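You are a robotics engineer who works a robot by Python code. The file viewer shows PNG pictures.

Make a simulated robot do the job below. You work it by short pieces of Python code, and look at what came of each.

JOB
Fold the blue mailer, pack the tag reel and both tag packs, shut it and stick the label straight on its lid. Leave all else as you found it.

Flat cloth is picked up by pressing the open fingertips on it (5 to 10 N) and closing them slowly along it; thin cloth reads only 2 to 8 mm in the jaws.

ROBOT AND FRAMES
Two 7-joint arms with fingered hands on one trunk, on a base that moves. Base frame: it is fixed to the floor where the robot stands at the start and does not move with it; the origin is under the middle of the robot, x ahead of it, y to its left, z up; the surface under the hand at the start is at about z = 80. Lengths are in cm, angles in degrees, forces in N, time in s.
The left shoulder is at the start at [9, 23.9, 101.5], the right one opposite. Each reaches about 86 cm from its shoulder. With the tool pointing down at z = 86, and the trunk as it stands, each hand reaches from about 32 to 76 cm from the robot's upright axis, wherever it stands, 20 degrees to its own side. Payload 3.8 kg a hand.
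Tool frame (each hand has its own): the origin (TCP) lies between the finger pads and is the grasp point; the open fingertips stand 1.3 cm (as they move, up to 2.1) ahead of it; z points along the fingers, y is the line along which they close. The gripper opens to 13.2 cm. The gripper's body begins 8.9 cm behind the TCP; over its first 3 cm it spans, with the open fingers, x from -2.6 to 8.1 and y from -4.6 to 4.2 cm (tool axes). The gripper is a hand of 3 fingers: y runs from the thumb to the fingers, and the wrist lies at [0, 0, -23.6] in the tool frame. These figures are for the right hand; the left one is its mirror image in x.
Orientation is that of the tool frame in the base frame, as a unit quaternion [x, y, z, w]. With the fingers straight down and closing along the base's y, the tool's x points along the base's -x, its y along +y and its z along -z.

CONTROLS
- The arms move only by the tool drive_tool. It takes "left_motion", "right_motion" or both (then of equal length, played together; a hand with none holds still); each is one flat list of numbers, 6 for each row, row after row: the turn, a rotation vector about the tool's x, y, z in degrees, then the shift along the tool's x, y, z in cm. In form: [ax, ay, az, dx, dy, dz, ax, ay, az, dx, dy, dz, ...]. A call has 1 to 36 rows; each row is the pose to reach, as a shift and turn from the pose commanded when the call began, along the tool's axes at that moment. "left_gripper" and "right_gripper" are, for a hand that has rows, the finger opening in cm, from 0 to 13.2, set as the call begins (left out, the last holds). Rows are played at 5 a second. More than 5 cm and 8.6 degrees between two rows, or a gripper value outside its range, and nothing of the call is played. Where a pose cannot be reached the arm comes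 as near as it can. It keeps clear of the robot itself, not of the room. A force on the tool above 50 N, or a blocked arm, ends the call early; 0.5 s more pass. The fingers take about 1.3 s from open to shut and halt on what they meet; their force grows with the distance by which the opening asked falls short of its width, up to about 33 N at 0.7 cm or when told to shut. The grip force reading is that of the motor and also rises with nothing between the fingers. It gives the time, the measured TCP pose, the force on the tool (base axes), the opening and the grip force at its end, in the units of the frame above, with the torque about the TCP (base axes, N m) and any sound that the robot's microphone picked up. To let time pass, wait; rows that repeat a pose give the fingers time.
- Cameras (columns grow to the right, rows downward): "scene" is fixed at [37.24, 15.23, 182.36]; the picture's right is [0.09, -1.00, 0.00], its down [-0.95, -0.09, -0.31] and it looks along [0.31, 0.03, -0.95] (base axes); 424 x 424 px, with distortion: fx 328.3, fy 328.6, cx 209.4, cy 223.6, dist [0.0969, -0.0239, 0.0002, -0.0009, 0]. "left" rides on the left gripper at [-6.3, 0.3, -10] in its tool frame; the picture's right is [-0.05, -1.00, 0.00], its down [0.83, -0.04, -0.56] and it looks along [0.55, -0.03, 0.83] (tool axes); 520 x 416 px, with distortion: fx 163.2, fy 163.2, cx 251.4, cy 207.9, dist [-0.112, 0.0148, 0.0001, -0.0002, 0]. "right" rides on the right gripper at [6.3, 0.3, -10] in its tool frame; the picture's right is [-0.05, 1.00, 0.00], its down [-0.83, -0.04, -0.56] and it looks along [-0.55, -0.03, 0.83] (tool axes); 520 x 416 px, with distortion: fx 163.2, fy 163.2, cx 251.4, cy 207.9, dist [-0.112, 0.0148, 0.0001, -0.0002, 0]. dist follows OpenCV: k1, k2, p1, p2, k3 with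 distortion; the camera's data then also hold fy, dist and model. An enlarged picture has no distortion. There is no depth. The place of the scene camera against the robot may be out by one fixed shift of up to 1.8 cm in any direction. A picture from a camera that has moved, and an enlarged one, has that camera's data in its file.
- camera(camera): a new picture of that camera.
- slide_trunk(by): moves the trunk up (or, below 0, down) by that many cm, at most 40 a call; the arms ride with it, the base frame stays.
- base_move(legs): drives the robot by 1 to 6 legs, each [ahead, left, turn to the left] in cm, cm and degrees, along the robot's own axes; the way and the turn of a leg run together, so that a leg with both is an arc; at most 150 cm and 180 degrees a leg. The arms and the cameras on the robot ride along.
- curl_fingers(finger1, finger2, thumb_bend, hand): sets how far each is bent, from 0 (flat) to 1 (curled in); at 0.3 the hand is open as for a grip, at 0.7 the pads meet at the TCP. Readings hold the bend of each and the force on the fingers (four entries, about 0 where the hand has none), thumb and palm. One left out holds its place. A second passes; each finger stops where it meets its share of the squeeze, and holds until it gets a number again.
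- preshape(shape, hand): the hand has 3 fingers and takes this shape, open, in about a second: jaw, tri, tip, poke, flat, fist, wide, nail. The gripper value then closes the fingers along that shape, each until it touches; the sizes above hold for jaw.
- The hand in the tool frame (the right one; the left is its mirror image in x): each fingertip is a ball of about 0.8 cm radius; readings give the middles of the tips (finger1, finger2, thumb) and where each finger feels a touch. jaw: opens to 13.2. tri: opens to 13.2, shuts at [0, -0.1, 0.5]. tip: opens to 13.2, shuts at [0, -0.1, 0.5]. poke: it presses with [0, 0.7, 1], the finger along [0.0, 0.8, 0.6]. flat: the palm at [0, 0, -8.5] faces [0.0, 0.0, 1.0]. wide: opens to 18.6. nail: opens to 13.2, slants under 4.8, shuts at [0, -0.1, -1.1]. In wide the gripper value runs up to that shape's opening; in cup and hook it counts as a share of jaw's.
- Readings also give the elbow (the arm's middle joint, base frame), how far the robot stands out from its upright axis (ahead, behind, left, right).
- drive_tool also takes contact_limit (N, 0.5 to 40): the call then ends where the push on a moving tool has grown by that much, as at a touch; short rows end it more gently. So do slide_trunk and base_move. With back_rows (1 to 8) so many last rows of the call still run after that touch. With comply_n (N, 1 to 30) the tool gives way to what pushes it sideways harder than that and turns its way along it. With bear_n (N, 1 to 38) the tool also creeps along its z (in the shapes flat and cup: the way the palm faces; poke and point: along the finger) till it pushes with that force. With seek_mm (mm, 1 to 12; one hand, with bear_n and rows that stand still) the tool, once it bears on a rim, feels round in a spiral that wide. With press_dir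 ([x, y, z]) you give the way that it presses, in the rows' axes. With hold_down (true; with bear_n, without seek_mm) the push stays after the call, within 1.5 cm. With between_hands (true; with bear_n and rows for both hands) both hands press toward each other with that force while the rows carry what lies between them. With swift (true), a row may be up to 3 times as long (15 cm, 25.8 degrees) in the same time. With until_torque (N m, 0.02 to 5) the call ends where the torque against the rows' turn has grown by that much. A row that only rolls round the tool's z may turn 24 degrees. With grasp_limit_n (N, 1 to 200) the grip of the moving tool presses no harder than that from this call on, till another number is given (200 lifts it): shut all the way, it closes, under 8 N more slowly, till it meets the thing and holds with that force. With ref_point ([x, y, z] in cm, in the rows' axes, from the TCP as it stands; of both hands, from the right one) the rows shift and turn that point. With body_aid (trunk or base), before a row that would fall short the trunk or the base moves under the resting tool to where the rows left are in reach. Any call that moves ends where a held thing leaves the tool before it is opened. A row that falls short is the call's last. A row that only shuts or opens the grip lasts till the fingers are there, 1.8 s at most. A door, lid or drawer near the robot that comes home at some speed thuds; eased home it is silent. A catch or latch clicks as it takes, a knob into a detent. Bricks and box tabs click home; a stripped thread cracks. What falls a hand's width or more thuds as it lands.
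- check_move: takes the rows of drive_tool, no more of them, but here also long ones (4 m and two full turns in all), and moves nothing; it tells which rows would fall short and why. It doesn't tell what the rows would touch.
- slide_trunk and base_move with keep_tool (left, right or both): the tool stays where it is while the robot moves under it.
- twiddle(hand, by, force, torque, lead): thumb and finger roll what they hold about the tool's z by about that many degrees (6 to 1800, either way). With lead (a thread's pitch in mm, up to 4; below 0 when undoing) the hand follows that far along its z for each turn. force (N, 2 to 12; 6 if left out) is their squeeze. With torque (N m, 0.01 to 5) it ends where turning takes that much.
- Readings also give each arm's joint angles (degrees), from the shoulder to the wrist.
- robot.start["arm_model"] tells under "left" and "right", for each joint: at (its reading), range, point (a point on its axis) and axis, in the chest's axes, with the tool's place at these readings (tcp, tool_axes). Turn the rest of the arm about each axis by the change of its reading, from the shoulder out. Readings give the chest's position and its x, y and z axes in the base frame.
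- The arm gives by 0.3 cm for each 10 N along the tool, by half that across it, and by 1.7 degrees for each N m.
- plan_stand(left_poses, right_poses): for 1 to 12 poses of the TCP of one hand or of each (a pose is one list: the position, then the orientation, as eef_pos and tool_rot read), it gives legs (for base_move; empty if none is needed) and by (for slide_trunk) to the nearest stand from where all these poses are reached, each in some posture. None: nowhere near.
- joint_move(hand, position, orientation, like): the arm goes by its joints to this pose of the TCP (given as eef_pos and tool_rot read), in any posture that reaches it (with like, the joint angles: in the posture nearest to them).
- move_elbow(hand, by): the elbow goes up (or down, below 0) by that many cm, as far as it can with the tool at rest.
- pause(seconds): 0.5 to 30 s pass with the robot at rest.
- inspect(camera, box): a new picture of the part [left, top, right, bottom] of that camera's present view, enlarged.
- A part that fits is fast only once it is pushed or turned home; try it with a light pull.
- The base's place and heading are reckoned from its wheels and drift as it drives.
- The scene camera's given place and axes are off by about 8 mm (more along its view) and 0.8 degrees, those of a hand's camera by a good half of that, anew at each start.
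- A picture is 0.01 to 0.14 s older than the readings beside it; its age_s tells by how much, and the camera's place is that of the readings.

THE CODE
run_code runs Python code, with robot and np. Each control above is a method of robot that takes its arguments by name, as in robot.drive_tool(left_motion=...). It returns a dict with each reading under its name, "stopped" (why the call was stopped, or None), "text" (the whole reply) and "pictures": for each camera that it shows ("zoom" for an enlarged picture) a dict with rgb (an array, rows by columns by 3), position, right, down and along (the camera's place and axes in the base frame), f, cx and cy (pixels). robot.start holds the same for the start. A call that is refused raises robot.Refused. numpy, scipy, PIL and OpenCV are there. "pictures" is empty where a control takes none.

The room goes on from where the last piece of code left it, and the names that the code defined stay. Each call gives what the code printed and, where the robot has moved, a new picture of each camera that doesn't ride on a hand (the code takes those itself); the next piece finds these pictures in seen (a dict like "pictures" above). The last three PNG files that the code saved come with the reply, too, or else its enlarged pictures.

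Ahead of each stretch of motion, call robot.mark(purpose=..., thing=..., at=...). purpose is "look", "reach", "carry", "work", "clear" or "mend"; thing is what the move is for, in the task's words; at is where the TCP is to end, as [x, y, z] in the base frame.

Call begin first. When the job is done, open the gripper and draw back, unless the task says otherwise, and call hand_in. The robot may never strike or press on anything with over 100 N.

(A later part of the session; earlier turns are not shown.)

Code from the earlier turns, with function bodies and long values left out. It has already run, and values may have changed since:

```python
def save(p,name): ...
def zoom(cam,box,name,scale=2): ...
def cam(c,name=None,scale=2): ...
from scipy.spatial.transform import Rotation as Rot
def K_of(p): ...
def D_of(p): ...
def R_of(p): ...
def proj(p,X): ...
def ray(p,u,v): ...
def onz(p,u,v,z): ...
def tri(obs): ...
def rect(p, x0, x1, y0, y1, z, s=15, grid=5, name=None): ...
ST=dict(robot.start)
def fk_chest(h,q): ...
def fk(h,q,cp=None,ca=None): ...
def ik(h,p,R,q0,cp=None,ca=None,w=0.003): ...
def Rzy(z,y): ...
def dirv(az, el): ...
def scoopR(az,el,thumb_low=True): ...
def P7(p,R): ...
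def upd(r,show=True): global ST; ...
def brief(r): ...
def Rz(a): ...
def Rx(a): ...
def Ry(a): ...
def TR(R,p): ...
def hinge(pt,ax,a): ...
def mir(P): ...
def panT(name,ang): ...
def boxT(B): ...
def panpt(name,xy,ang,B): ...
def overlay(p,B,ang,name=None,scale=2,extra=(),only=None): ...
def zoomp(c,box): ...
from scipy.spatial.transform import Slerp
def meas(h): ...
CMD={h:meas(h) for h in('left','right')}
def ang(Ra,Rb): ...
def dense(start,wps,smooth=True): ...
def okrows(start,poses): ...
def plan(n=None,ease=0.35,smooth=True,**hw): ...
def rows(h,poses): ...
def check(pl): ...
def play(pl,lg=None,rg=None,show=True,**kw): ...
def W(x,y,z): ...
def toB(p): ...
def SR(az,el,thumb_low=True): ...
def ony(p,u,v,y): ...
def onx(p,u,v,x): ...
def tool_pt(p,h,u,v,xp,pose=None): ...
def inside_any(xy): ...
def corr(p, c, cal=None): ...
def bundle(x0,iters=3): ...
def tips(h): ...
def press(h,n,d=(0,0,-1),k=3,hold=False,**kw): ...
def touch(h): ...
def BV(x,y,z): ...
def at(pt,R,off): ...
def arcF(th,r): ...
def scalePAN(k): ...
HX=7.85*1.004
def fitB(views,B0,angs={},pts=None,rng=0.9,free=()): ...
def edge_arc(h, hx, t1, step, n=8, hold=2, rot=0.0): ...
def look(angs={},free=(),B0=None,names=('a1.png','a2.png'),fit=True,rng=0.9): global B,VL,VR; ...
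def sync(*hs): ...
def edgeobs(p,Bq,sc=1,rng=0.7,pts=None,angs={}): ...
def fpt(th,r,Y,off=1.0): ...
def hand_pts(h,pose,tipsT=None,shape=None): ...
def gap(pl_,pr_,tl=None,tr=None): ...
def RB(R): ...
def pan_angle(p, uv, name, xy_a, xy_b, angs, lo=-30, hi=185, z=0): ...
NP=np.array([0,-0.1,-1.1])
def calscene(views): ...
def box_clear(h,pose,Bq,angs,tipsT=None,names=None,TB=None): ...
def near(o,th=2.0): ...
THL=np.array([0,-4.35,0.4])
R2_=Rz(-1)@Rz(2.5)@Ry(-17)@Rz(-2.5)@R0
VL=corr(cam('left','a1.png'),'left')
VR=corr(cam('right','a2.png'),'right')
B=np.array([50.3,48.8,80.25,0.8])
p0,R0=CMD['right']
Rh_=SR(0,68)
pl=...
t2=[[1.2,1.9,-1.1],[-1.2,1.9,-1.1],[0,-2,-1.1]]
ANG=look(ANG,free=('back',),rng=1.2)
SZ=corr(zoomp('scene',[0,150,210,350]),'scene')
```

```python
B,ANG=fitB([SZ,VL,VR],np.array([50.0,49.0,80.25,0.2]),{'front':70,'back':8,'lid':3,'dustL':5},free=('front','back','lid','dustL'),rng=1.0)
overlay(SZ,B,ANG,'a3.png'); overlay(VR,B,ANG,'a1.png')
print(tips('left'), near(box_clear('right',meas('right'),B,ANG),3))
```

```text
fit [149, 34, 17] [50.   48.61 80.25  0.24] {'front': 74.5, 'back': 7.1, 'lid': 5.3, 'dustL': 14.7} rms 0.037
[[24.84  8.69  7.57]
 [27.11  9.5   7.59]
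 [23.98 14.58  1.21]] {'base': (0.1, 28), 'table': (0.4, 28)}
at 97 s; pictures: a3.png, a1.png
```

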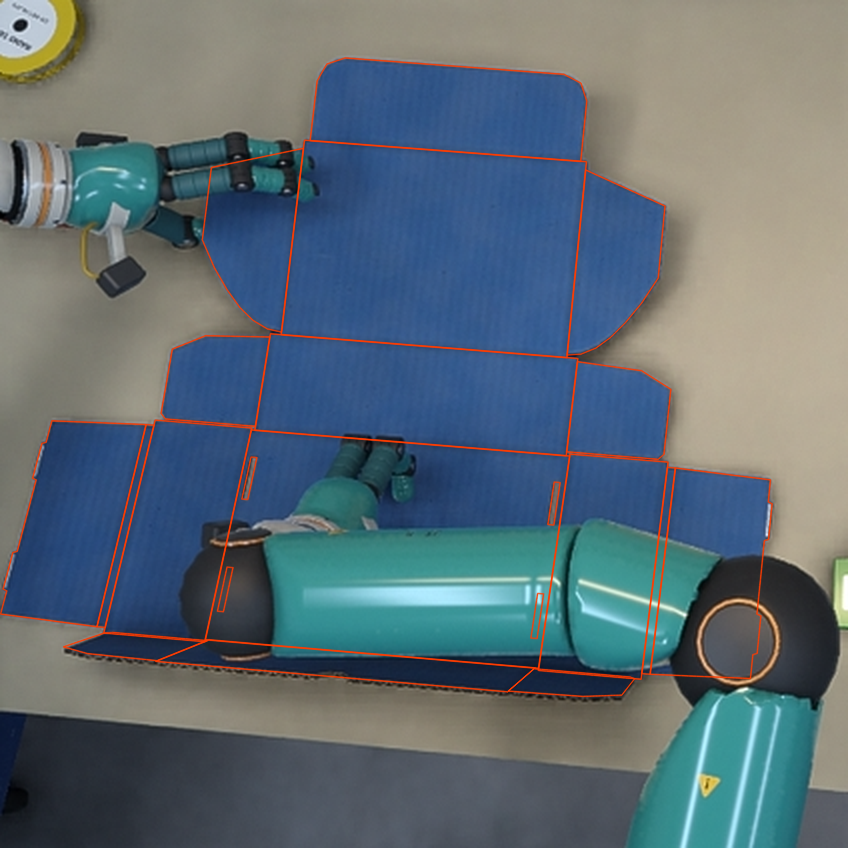

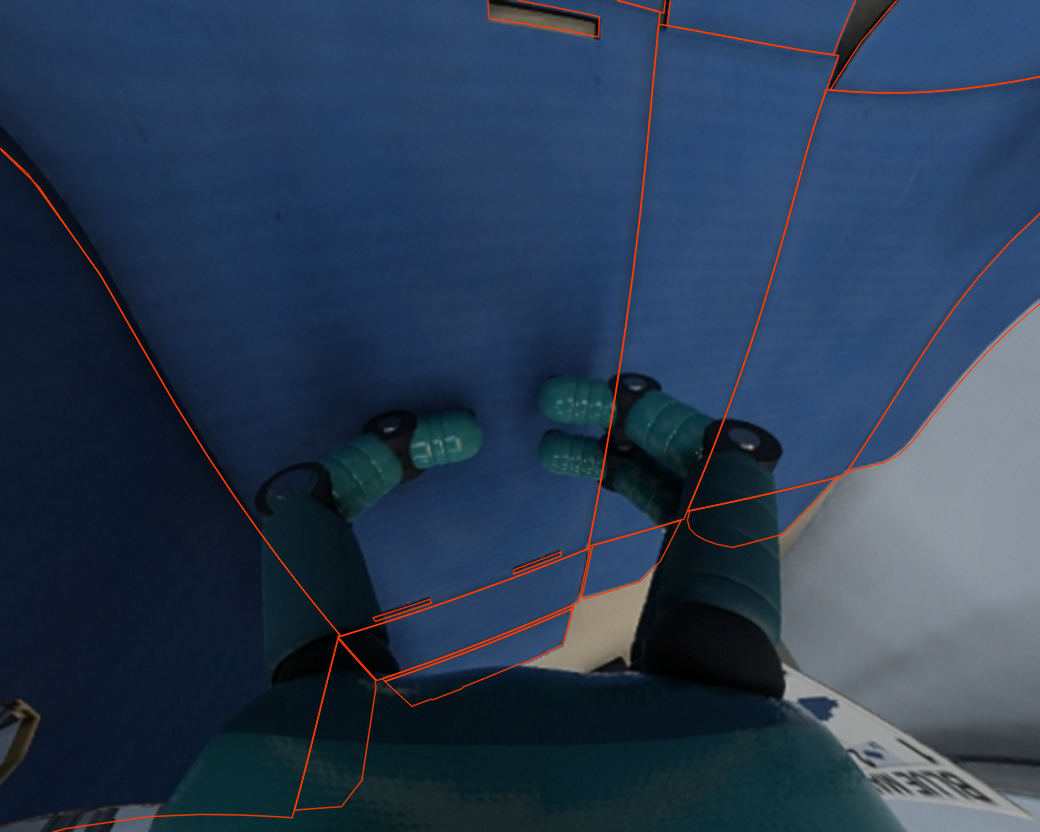

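```python
def bpt(th,r,Y,off=1.05):
    t=np.radians(th); return W(HX+r*np.cos(t)+off*np.sin(t),Y,r*np.sin(t)-off*np.cos(t))
sync('left')
KT=[8,35,70,105,150]
KR=Rot.from_matrix([CMD['left'][1],Ry(-22)@scoopR(-80,30),Rzy([0.42,-0.87,-0.25],[-0.75,-0.45,0.45]),Rzy([0.36,-0.9,-0.25],[-1,-0.3,0.1]),Rzy([0.15,-0.93,-0.33],[-1,-0.1,-0.1])])
slb=Slerp(KT,KR)
def backpose(t): return at(bpt(t,np.interp(t,[8,35],[16.15,16.3]),np.interp(t,[8,38],[14.58,12.6])),slb(t).as_matrix(),THL)
ts=[10,13,17,22,27,32,38,44,51,58,65,72,79,86,92,98,102,105,106]
ps=[backpose(t) for t in ts]; print(okrows(CMD['left'],ps))
for t,p in zip(ts,ps):
    a={'front':74.5,'back':t-4,'lid':7,'dustL':5}
    print(t,near(box_clear('left',p,B,a),1.5),near(box_clear('right',meas('right'),B,a),2.5),gap(p,meas('right'))[0])
check({'left':ps})
for t in(115,125,135,145,150):
    a={'front':74.5,'back':min(135,t-4),'lid':(t-min(135,t-4))/0.56,'dustL':5}; print(t,near(box_clear('left',backpose(t),B,a),2.5))
```

```text
True
10 {'dustL': (-0.9, 28), 'table': (1.1, 24)} {'base': (0.1, 28), 'table': (0.4, 28)} 16.2
13 {'dustL': (-0.9, 28)} {'base': (0.1, 28), 'table': (0.4, 28)} 15.9
17 {'dustL': (-0.9, 28)} {'base': (0.1, 28), 'table': (0.4, 28)} 15.5
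22 {'dustL': (-1.0, 28)} {'base': (0.1, 28), 'table': (0.4, 28)} 15.0
27 {'lid': (1.3, 24), 'dustL': (-1.1, 28)} {'base': (0.1, 28), 'table': (0.4, 28)} 14.5
32 {'lid': (1.0, 24), 'dustL': (-1.1, 28)} {'base': (0.1, 28), 'table': (0.4, 28)} 14.1
38 {'lid': (0.6, 24), 'dustL': (-1.1, 28)} {'base': (0.1, 28), 'table': (0.4, 28)} 13.3
44 {'lid': (0.6, 24), 'dustL': (-1.1, 28)} {'base': (0.1, 28), 'table': (0.4, 28)} 12.5
51 {'lid': (0.6, 24), 'dustL': (-1.0, 28)} {'base': (0.1, 28), 'table': (0.4, 28)} 11.8
58 {'lid': (0.6, 24), 'dustL': (-1.0, 28)} {'base': (0.1, 28), 'table': (0.4, 28)} 11.1
65 {'lid': (0.6, 24), 'dustL': (-1.0, 28)} {'base': (0.1, 28), 'table': (0.4, 28)} 9.5
72 {'lid': (0.6, 24), 'dustL': (-0.9, 28)} {'base': (0.1, 28), 'table': (0.4, 28)} 7.9
79 {'lid': (0.6, 24), 'dustL': (-0.9, 28)} {'base': (0.1, 28), 'back': (2.4, 16), 'table': (0.4, 28)} 6.4
86 {'lid': (0.6, 24), 'dustL': (-0.8, 28)} {'base': (0.1, 28), 'back': (2.1, 16), 'lid': (2.4, 20), 'table': (0.4, 28)} 4.8
92 {'lid': (0.6, 24), 'dustL': (-0.7, 28)} {'base': (0.1, 28), 'back': (1.5, 20), 'lid': (1.6, 20), 'table': (0.4, 28)} 3.4
98 {'lid': (0.6, 24), 'dustL': (-0.6, 28)} {'base': (0.1, 28), 'back': (0.8, 20), 'lid': (0.9, 20), 'table': (0.4, 28)} 2.4
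102 {'lid': (0.6, 24), 'dustL': (-0.5, 28)} {'base': (0.1, 28), 'back': (0.3, 20), 'lid': (0.4, 20), 'table': (0.4, 28)} 2.0
105 {'lid': (0.6, 24), 'dustL': (-0.5, 28)} {'base': (0.1, 28), 'back': (-0.1, 20), 'lid': (0.0, 20), 'tuck': (1.4, 44), 'table': (0.4, 28)} 2.0
106 {'lid': (0.6, 24), 'dustL': (-0.4, 28)} {'base': (0.1, 28), 'back': (-0.2, 20), 'lid': (-0.1, 20), 'tuck': (0.9, 44), 'table': (0.4, 28)} 2.0
check: 19 rows; every row is in reach
left fingertips at the last pose, as now bent (base frame): [[46.1, 58.3, 95.5], [46.5, 57.8, 97.8], [54.3, 61.5, 96.1]]
115 {'lid': (0.7, 24), 'dustL': (-0.2, 28)}
125 {'lid': (0.7, 24), 'dustL': (-0.0, 24)}
135 {'lid': (0.7, 24), 'dustL': (-0.0, 24)}
145 {'lid': (0.6, 24), 'tuck': (1.8, 12), 'dustL': (-0.1, 24)}
150 {'lid': (0.6, 24), 'tuck': (0.7, 12), 'dustL': (-0.1, 24)}
at 97 s; pictures: scene
```

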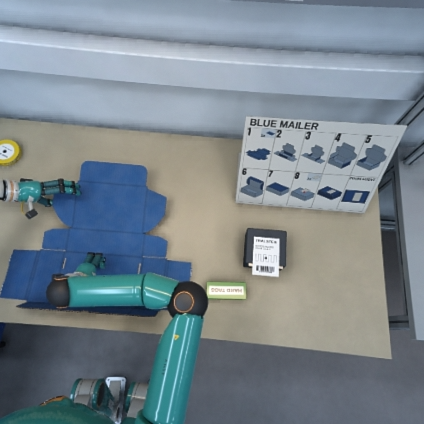

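```python
KT=[8,35,70,105,150]
KR=Rot.from_matrix([CMD['left'][1],Ry(-22)@scoopR(-80,21),Rzy([0.2,-0.95,-0.22],[-0.8,-0.25,0.5]),Rzy([0.25,-0.93,-0.27],[-1,-0.25,0.1]),Rzy([0.2,-0.93,-0.3],[-1,-0.1,-0.25])])
slb=Slerp(KT,KR)
ts=[10,13,16,20,24,28,32,37,43,50,57,64,71,78,85,90,94,96,96,96]
ps=[backpose(t) for t in ts]; print(okrows(CMD['left'],ps))
print([min(v[0] for k,v in box_clear('left',p,B,{'front':74.5,'back':t-4,'lid':7,'dustL':5}).items() if k not in('dustL','lid')) for t,p in zip(ts,ps)])
robot.mark(purpose='work',thing='back wall of the blue mailer',at=[float(v) for v in ps[-1][0]])
c=check({'left':ps})
if 'every row' in c['text']:
    r=play({'left':ps}); print(ST['left_mean force'])
    SZ=corr(zoomp('scene',[0,150,210,350]),'scene'); VL=corr(cam('left'),'left'); VR=corr(cam('right'),'right')
    ANG={'front':74.5,'back':92,'lid':7,'dustL':8}
    overlay(SZ,B,ANG,'a3.png'); overlay(VR,B,ANG,'a1.png'); overlay(VL,B,ANG,'a2.png')
```

```text
True
[1.1, 2.0, 2.8, 3.9, 5.0, 5.7, 5.8, 6.0, 6.0, 6.0, 6.0, 6.0, 6.0, 6.0, 6.0, 6.0, 5.9, 5.9, 5.9, 5.9]
check: 20 rows; every row is in reach
left fingertips at the last pose, as now bent (base frame): [[48.7, 59.1, 97.0], [49.3, 58.6, 99.3], [57.1, 61.5, 96.5]]
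t=101.9 stop=None
 l p=[52.89, 60.57, 97.57] F=[0.0, -0.5, 0.9] T=[0.03, -0.07, 0.02] w=6.99 g=0.0 ff=[0.1, 0.0, 0.0, 0.0, 1.5, 0.0] q=[53, 68, -1, 114, -60, 55, 64]
 r p=[52.4, 48.86, 80.87] F=[3.0, -3.2, 22.1] T=[0.0, 0.96, 0.16] w=2.02 g=0.0 ff=[0.1, 0.0, 0.0, 0.0, 22.2, 0.0] q=[122, 41, -82, 109, 73, -84, 96]
  >left_touch: [-, -, [-0.34, -3.71, 0.38]]
  >right_touch: [-, -, [-0.01, -4.28, -0.96]]
   left err [-0.11  0.22  0.03] 0.4
[1.0, 0.66, 1.23]
at 102 s; pictures: scene, a3.png, a1.png, a2.png
```

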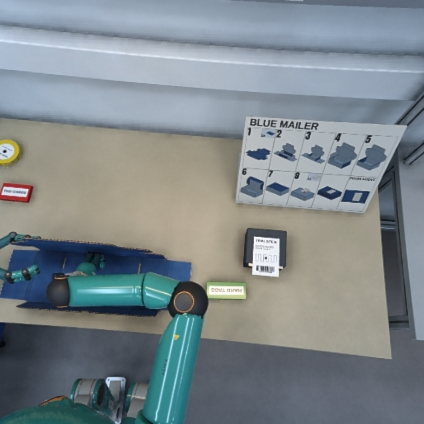

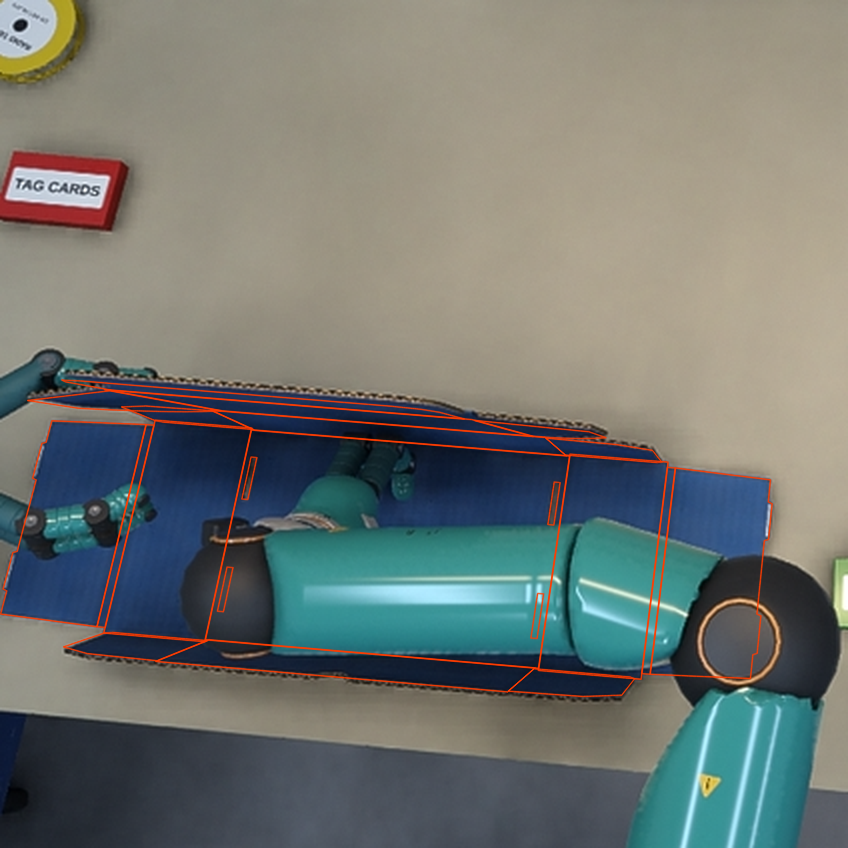

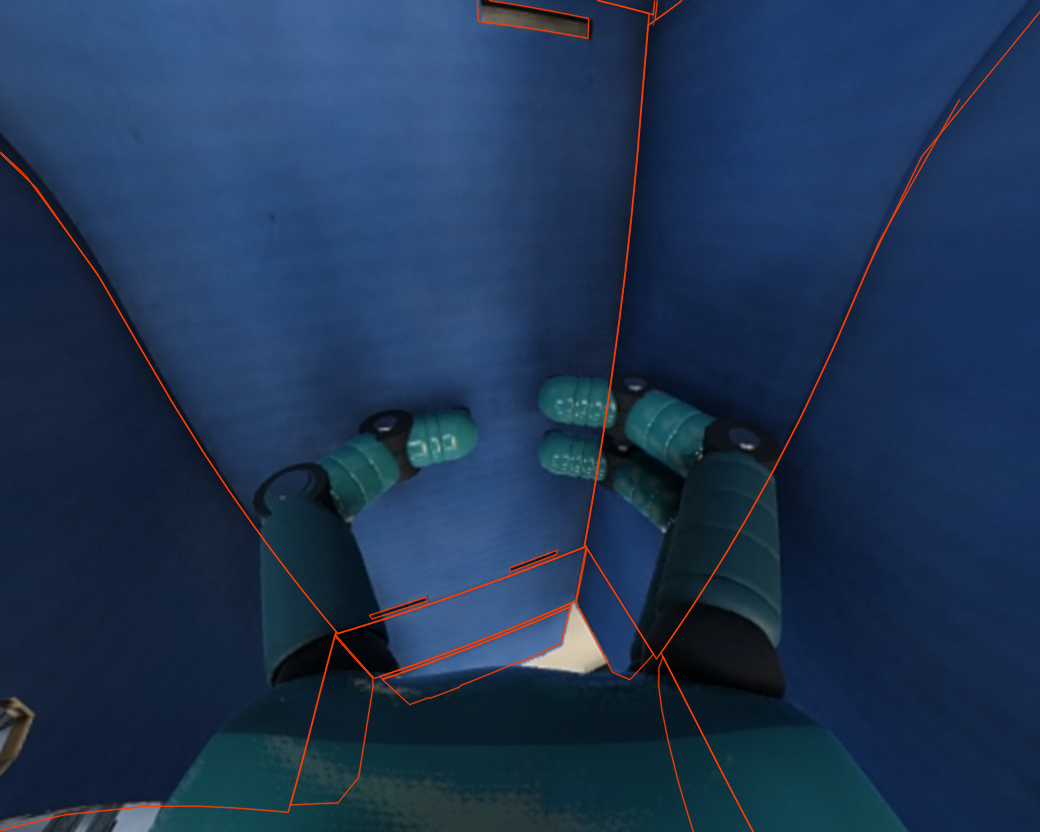

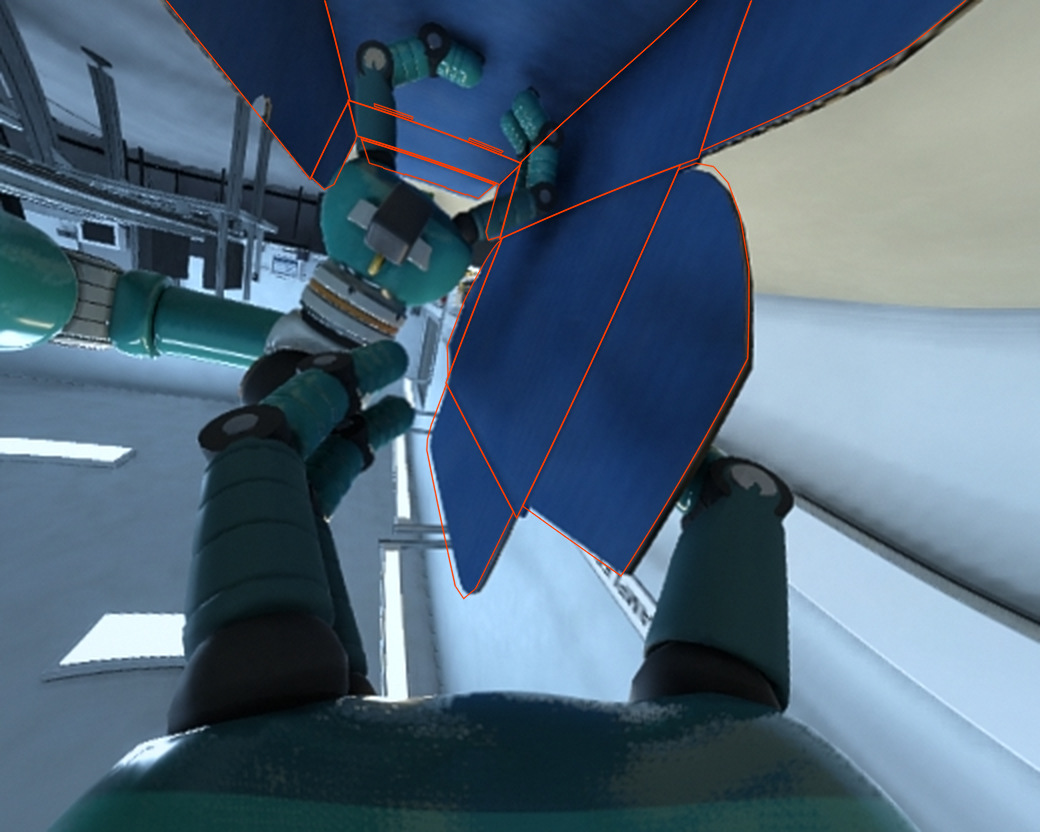

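```python
ps=[backpose(t) for t in(93,86,78,69,60,52,45,40,37)]; print(okrows(CMD['left'],ps))
r=play({'left':ps})
sync('right'); p0,R0=CMD['right']
Rh2=SR(90,55)
pl=plan(right=[(p0+[0,-0.3,3.5],R0),(W(1,-11,7),SR(45,64)),(W(0,-20.8,5.5),Rh2),(W(0,-21.4,3.4),Rh2)])
a={'front':74.5,'back':35}
for p in pl['right']: print(toB(p[0]),near(box_clear('right',p,B,a),1.5))
for t in(100,120,135): print(t,near(box_clear('right',(W(0,-21.4,1.8),Rh2),B,{'front':74.5,'back':t,'lid':12}),2.5))
check(pl)
```

```text
False
Traceback (most recent call last):
  File "code64", line 3, in <module>
    r=play({'left':ps})
  File "code15", line 35, in play
    r=upd(robot.drive_tool(**a,**kw),show)
          ~~~~~~~~~~~~~~~~^^^^^^^^^^
Refused: row 5 steps farther than a row can; nothing moved
at 102 s; pictures: scene
```

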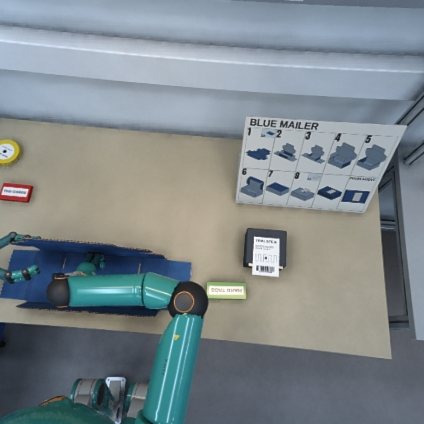

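```python
ps=[backpose(t) for t in(93,87,79,71,64,57,50,44,40,37)]; assert okrows(CMD['left'],ps)
r=play({'left':ps})
sync('right'); p0,R0=CMD['right']
Rh2=SR(90,55)
pl=plan(right=[(p0+[0,-0.3,3.5],R0),(W(1,-11,7),SR(45,64)),(W(0,-20.8,5.8),Rh2),(W(0,-21.4,4.2),Rh2)])
a={'front':74.5,'back':35}
for p in pl['right']: print(toB(p[0]),near(box_clear('right',p,B,a),1.5))
for t in(100,120,135): print(t,near(box_clear('right',(W(0,-21.4,1.8),Rh2),B,{'front':74.5,'back':t,'lid':12}),2.5))
check(pl)
```

```text
t=104.9 stop=None
 l p=[69.89, 60.43, 93.04] F=[-0.3, -1.0, 0.7] T=[0.0, -0.02, 0.0] w=6.91 g=0.0 ff=[0.0, 0.0, 0.0, 0.0, 0.3, 0.0] q=[80, 57, -24, 74, -57, 61, 95]
 r p=[52.37, 48.87, 80.86] F=[1.1, -3.6, 22.4] T=[-0.03, 0.95, 0.12] w=2.0 g=0.1 ff=[0.1, 0.0, 0.1, 0.0, 21.9, 0.1] q=[122, 41, -82, 109, 73, -84, 96]
  >right_touch: [-, -, [0.03, -4.33, -0.95]]
   left err [-0.05  0.24 -0.1 ] 0.4
[2.37 0.02 3.85] {}
[ 2.33 -0.61  4.8 ] {}
[ 2.19 -1.89  5.55] {}
[ 1.94 -3.78  6.17] {}
[ 1.63 -6.11  6.63] {}
[ 1.3  -8.57  6.9 ] {}
[  1.02 -10.8    7.  ] {}
[  0.8  -12.68   6.98] {}
[  0.56 -14.46   6.92] {}
[  0.34 -16.14   6.78] {}
[  0.17 -17.7    6.56] {}
[  0.06 -19.11   6.28] {}
[  0.01 -20.35   5.94] {}
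[  0.  -21.4   4.2] {}
100 {'inR': (-0.0, 28), 'table': (0.2, 28)}
120 {'inR': (-0.0, 28), 'dustR': (2.2, 20), 'table': (0.2, 28)}
135 {'beR': (1.4, 16), 'inR': (-0.0, 28), 'dustR': (1.5, 8), 'table': (0.2, 28)}
check: 14 rows; every row is in reach
right fingertips at the last pose, as now bent (base frame): [[48.7, 28.1, 85.6], [51.1, 28.1, 85.6], [49.9, 24.9, 83.5]]
at 105 s; pictures: scene
```

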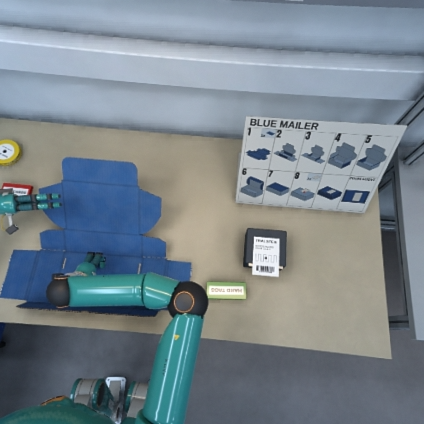

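```python
robot.mark(purpose='reach',thing='right side flap of the blue mailer',at=[float(v) for v in W(0,-21.4,1.8)])
r=play(pl); sync('right')
r=press('right',28,hold=True,k=6); print(tips('right'))
def look3(angs,free=(),rng=1.0,B0=None,fit=True,box=[0,150,210,350]):
    global B,VL,VR,SZ,ANG
    SZ=corr(zoomp('scene',box),'scene'); VL=corr(cam('left'),'left'); VR=corr(cam('right'),'right'); ANG=dict(angs)
    if fit: B,ANG=fitB([SZ,VL,VR],B if B0 is None else B0,angs,free=free,rng=rng)
    overlay(VR,B,ANG,'a1.png'); overlay(VL,B,ANG,'a2.png'); overlay(SZ,B,ANG,'a3.png')
look3({'front':74.5,'back':36,'lid':0,'dustL':3},('back','lid','dustL','front'))
```

```text
t=108.2 stop=None
 l p=[70.02, 60.56, 93.15] F=[-0.5, 0.2, -1.9] T=[0.0, 0.04, -0.01] w=6.95 g=0.2 ff=[0.0, 0.1, 0.0, 0.0, 0.3, 0.0] q=[80, 57, -24, 74, -57, 60, 95]
 r p=[50.05, 27.07, 83.57] F=[0.4, -0.1, -0.1] T=[0.01, 0.03, 0.01] w=2.23 g=0.1 ff=[0.1, 0.0, 0.0, 0.0, 0.0, 0.0] q=[100, 92, -71, 112, 124, -58, -57]
   right err [-0.04 -0.14 -0.88] 1.1
t=109.9 stop=None
 l p=[69.87, 60.63, 93.06] F=[0.1, -0.4, -0.6] T=[0.03, 0.02, -0.03] w=6.95 g=0.0 ff=[0.1, 0.0, 0.0, 0.0, 0.2, 0.1] q=[79, 57, -24, 74, -57, 61, 95]
 r p=[50.0, 26.76, 81.81] F=[-1.9, -5.3, 24.0] T=[-1.02, 0.08, -0.09] w=1.91 g=0.1 ff=[0.0, 0.1, 0.1, 0.1, 24.2, 0.0] q=[98, 92, -71, 113, 121, -57, -56]
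  >right_touch: [-, -, [-0.01, -4.21, -1.11]]
[[ -1.29 -20.87   3.46]
 [  1.03 -20.83   3.52]
 [ -0.12 -23.95   1.89]]
fit [166, 21, 62] [49.93 48.63 80.25  0.17] {'front': 74.7, 'back': 36.9, 'lid': 0.6, 'dustL': 8.0} rms 0.077
at 110 s; pictures: scene, a1.png, a2.png, a3.png
```

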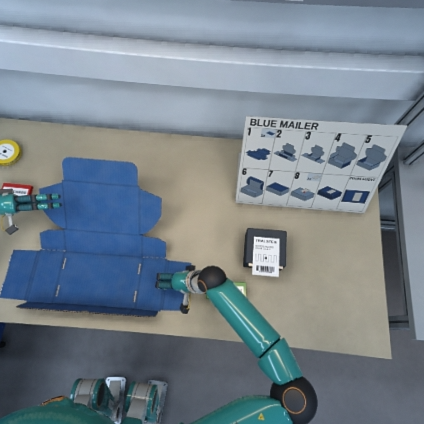

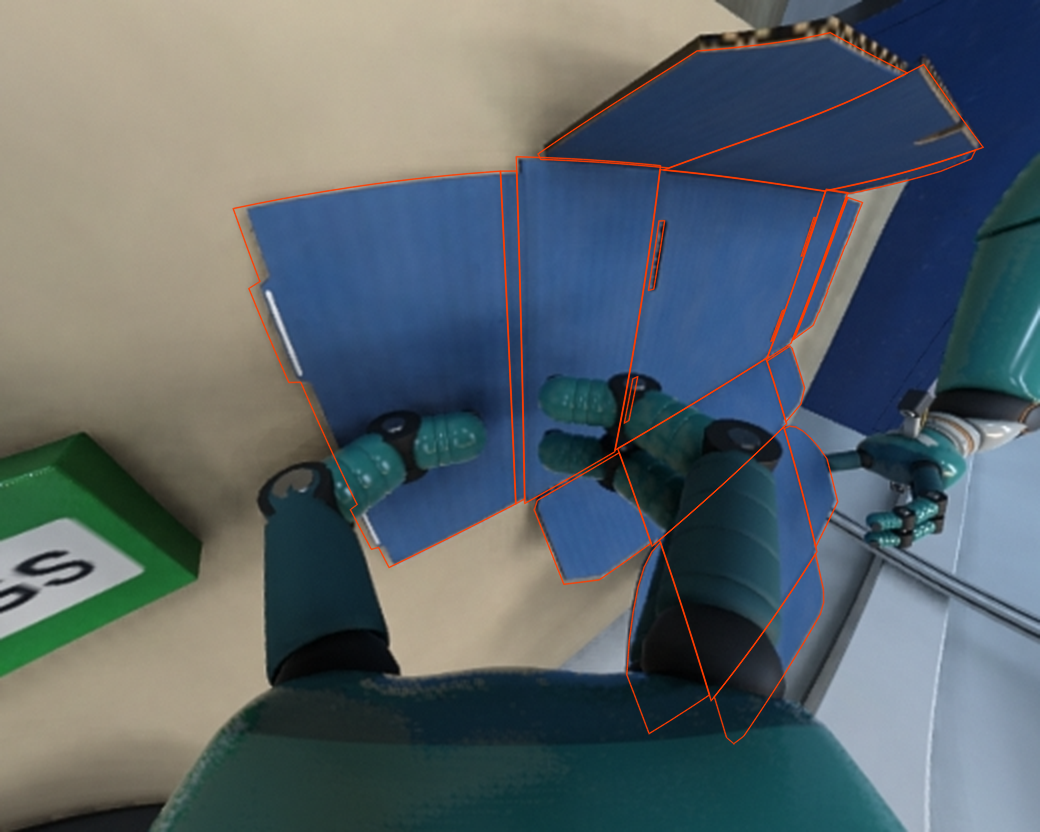

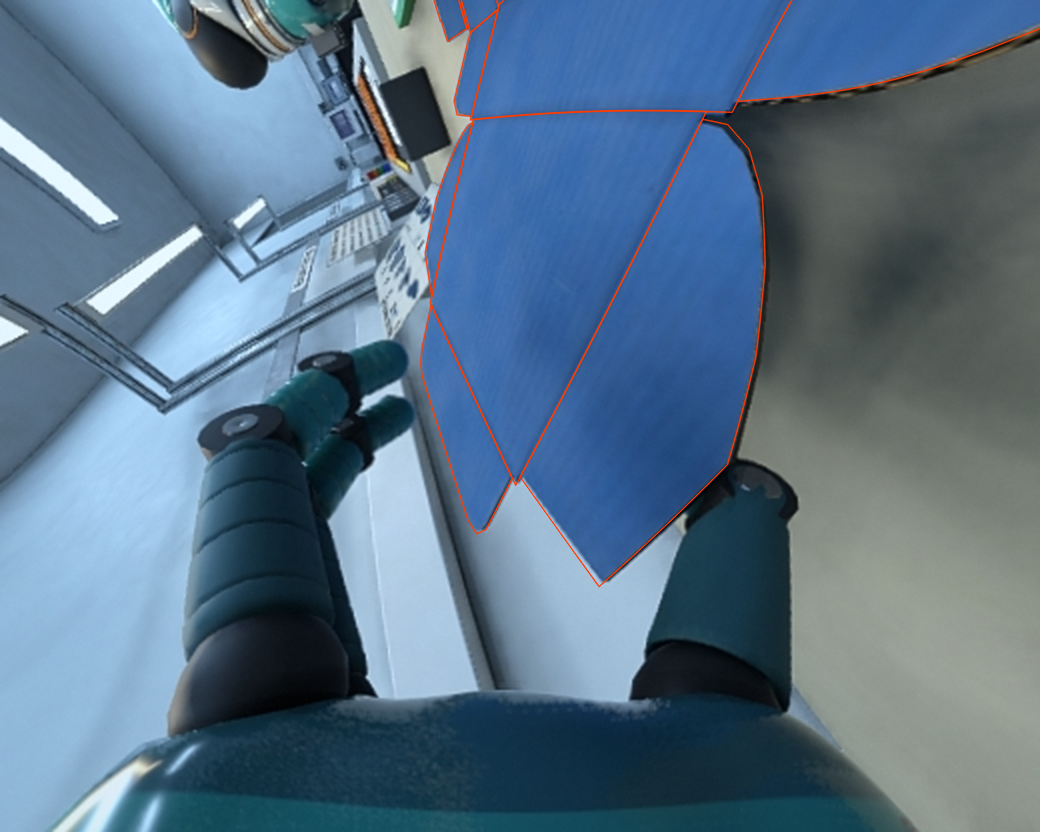

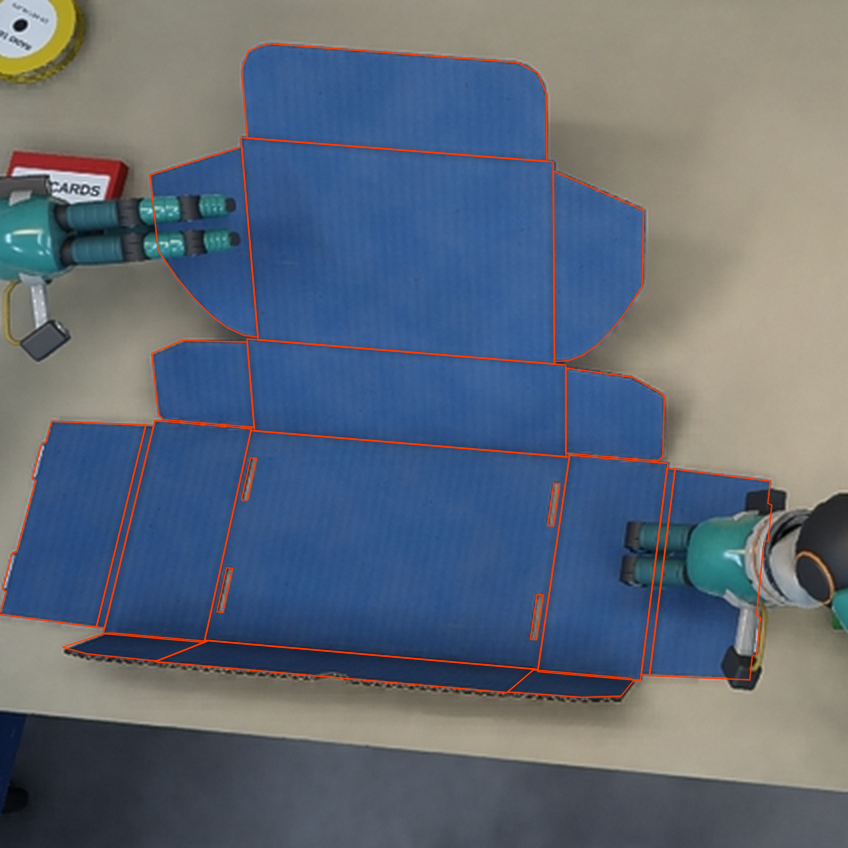

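```python
ts=[40,45,51,58,65,72,80,88,96,104,112,119,126,132,136,139,141,141,141]
ps=[backpose(t) for t in ts]; assert okrows(CMD['left'],ps)
print([min((v[0],k) for k,v in box_clear('left',p,B,{'front':74.5,'back':t-4,'lid':7,'dustL':5}).items() if k not in('dustL','lid')) for t,p in zip(ts,ps)][-6:])
robot.mark(purpose='work',thing='back wall of the blue mailer',at=[float(v) for v in ps[-1][0]])
c=check({'left':ps})
if 'every row' in c['text']:
    r=play({'left':ps}); print(ST['left_mean force'])
    look3({'front':74.5,'back':135,'lid':9,'dustL':5},('back','lid','dustL'))
```

```text
[(2.5, 'front'), (1.8, 'front'), (1.6, 'front'), (1.6, 'front'), (1.6, 'front'), (1.6, 'front')]
check: 19 rows; every row is in reach
left fingertips at the last pose, as now bent (base frame): [[37.4, 60.4, 88.5], [37.1, 59.6, 90.7], [45.7, 61.5, 91.3]]
t=113.8 stop=None
 l p=[41.33, 61.34, 90.57] F=[1.6, 0.4, 1.2] T=[-0.02, -0.01, 0.02] w=6.91 g=0.1 ff=[0.0, 0.0, 0.1, 0.1, 1.7, 0.0] q=[25, 61, 16, 134, -65, 56, 39]
 r p=[50.12, 27.05, 81.84] F=[-2.6, 0.2, 27.4] T=[-1.18, 0.04, -0.15] w=1.98 g=0.1 ff=[0.0, 0.0, 0.0, 0.0, 27.1, 0.1] q=[98, 92, -71, 113, 120, -57, -55]
  >left_touch: [-, -, [-0.54, -3.74, 0.56]]
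  >right_touch: [-, -, [-0.01, -4.4, -1.11]]
   left err [-0.14  0.44 -0.07] 0.3
[1.39, 0.35, 0.85]
fit [74, 4, 35] [49.88 48.61 80.25  0.38] {'front': 74.5, 'back': 137.5, 'lid': 3.8, 'dustL': 5.4} rms 0.093
at 114 s; pictures: scene, a1.png, a2.png, a3.png
```

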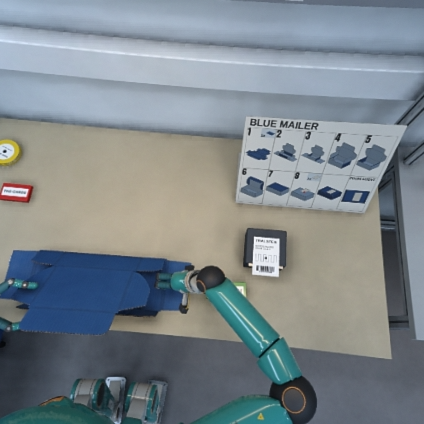

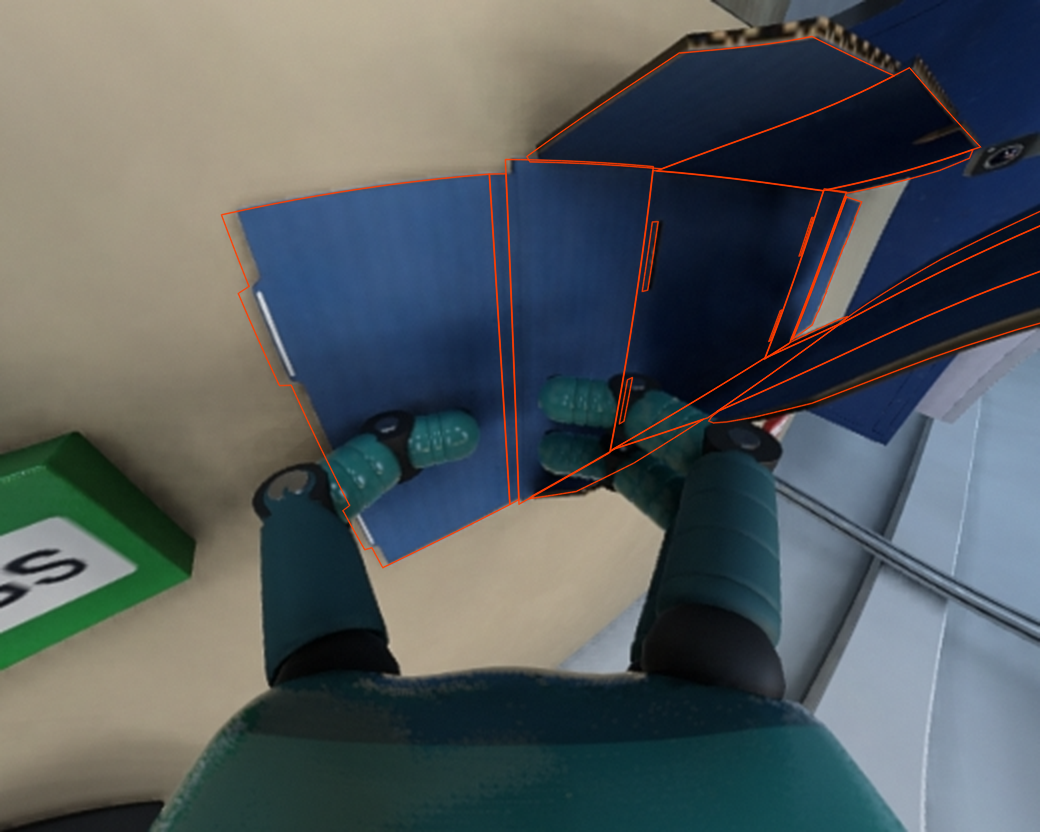

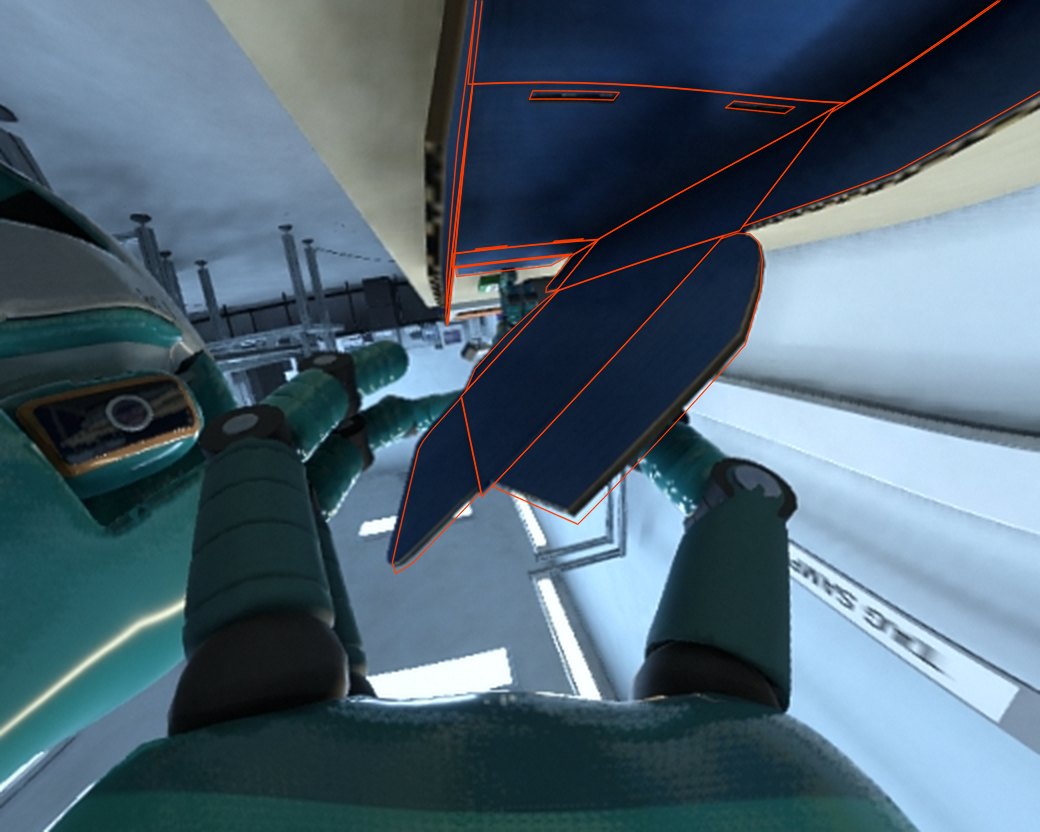

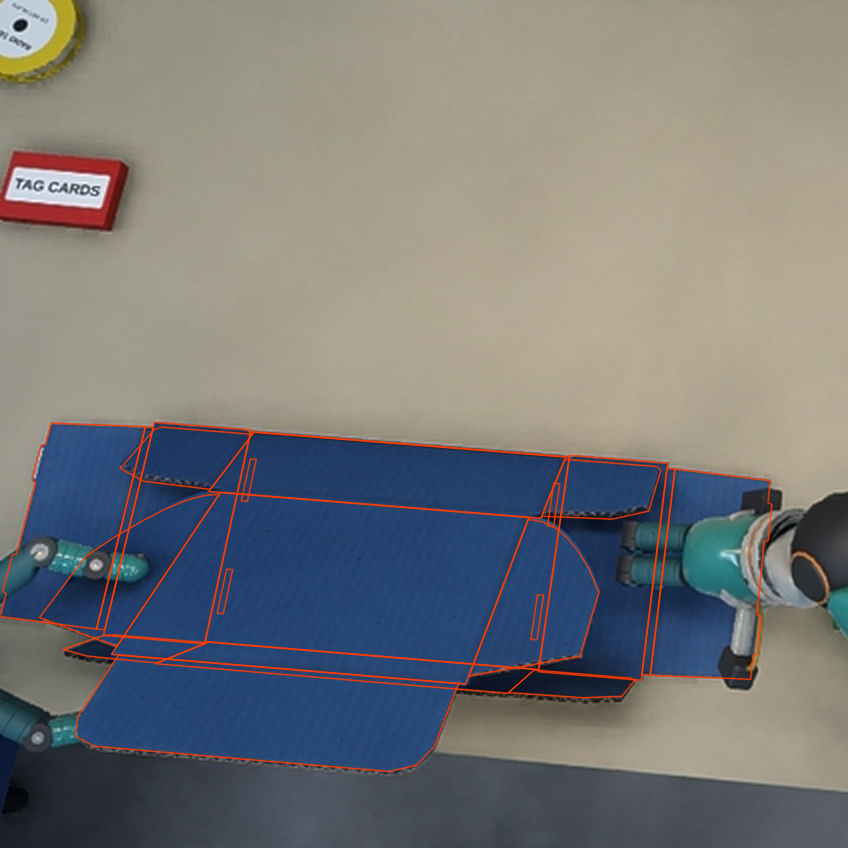

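```python
ps=[backpose(t) for t in(138,132,124,116,108,100,92,84,77,71)]
pe=backpose(66)
ps+=[(pe[0]+BV(0,d,dz),pe[1]) for d,dz in((1.0,0),(3.5,0),(6.0,-0.2),(8.0,-0.6),(9.0,-1))]
assert okrows(CMD['left'],ps)
robot.mark(purpose='clear',thing='back wall of the blue mailer',at=[float(v) for v in ps[-1][0]])
c=check({'left':ps})
if 'every row' in c['text']:
    r=play({'left':ps})
    look3({'front':74.5,'back':72,'lid':0,'dustL':2},('back','lid','dustL','front'))
```

```text
check: 15 rows; every row is in reach
left fingertips at the last pose, as now bent (base frame): [[57.8, 67.8, 97.6], [59.2, 67.7, 99.5], [65.2, 70.5, 93.7]]
t=117.9 stop=None
 l p=[61.77, 69.56, 96.21] F=[0.6, 0.2, 0.3] T=[0.0, 0.0, -0.02] w=6.98 g=0.0 ff=[0.0, 0.0, 0.0, 0.0, 0.1, 0.0] q=[64, 67, -7, 83, -48, 71, 64]
 r p=[50.12, 27.03, 81.83] F=[-2.4, -0.6, 26.3] T=[-1.13, 0.0, -0.11] w=1.98 g=0.0 ff=[0.1, 0.0, 0.1, 0.0, 26.7, 0.0] q=[98, 92, -71, 113, 121, -57, -55]
  >right_touch: [-, -, [-0.1, -4.39, -1.11]]
   left err [-0.01  0.19 -0.05] 0.3
fit [73, 12, 57] [49.89 48.66 80.25  0.33] {'front': 74.4, 'back': 58.3, 'lid': 17.7, 'dustL': -112.2} rms 0.101
at 118 s; pictures: scene, a1.png, a2.png, a3.png
```

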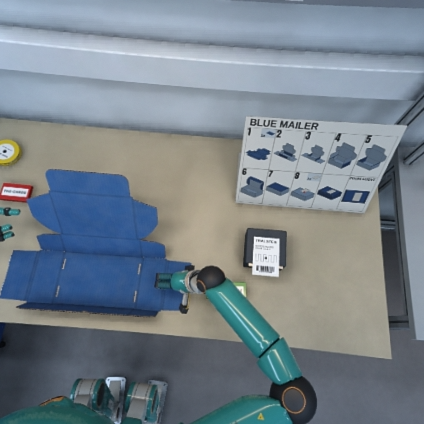

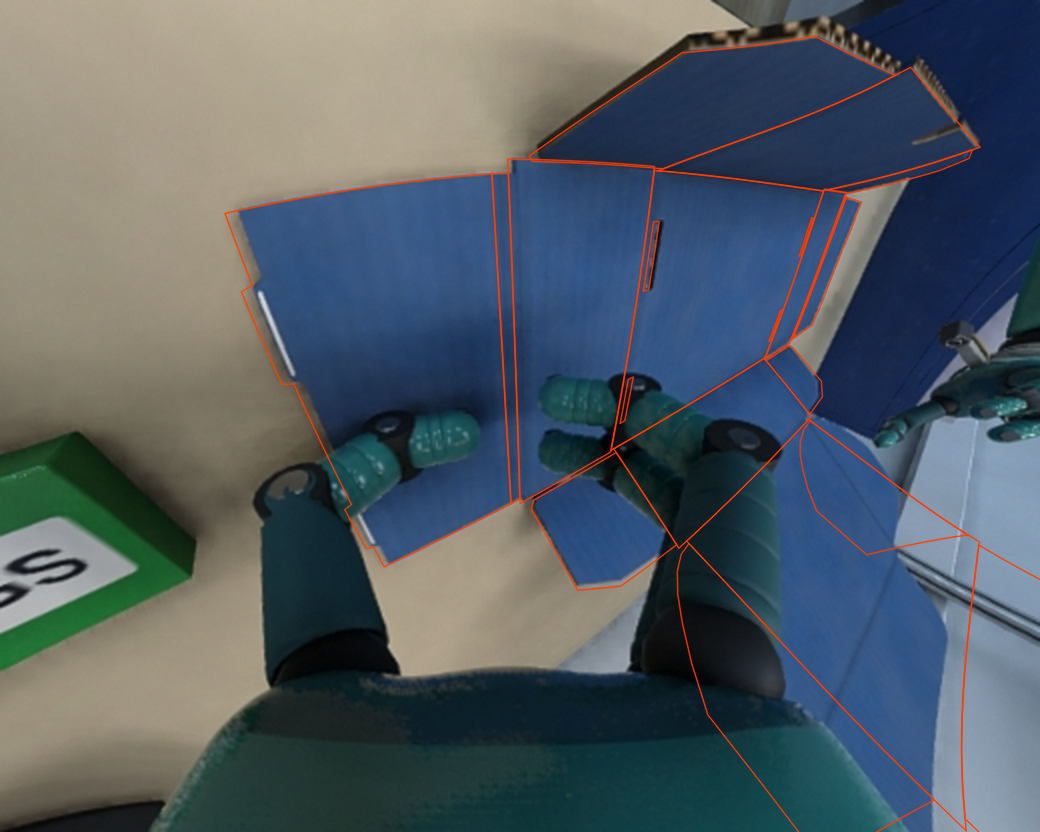

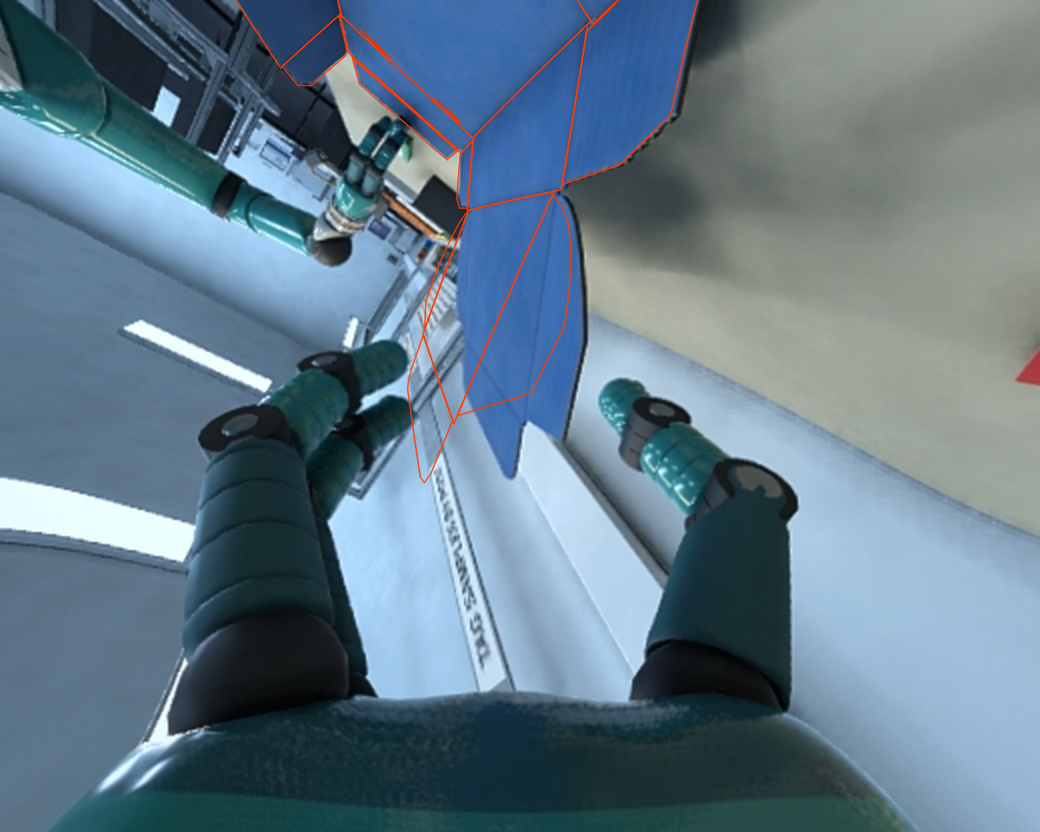

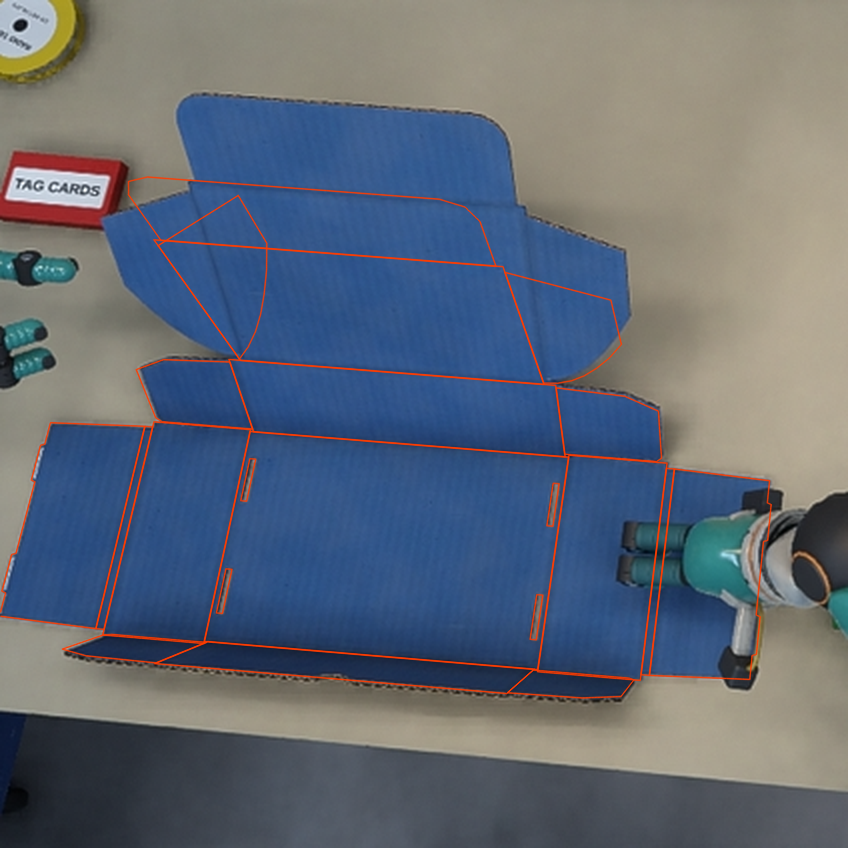

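```python
look3({'front':74.5,'back':58,'lid':0,'dustL':0},('back','lid','dustL','tuck'))
```

```text
fit [171, 14, 56] [49.88 48.6  80.25  0.32] {'front': 74.5, 'back': 57.0, 'lid': -0.5, 'dustL': 6.6, 'tuck': 0.6} rms 0.083
at 118 s; pictures: a1.png, a2.png, a3.png
```

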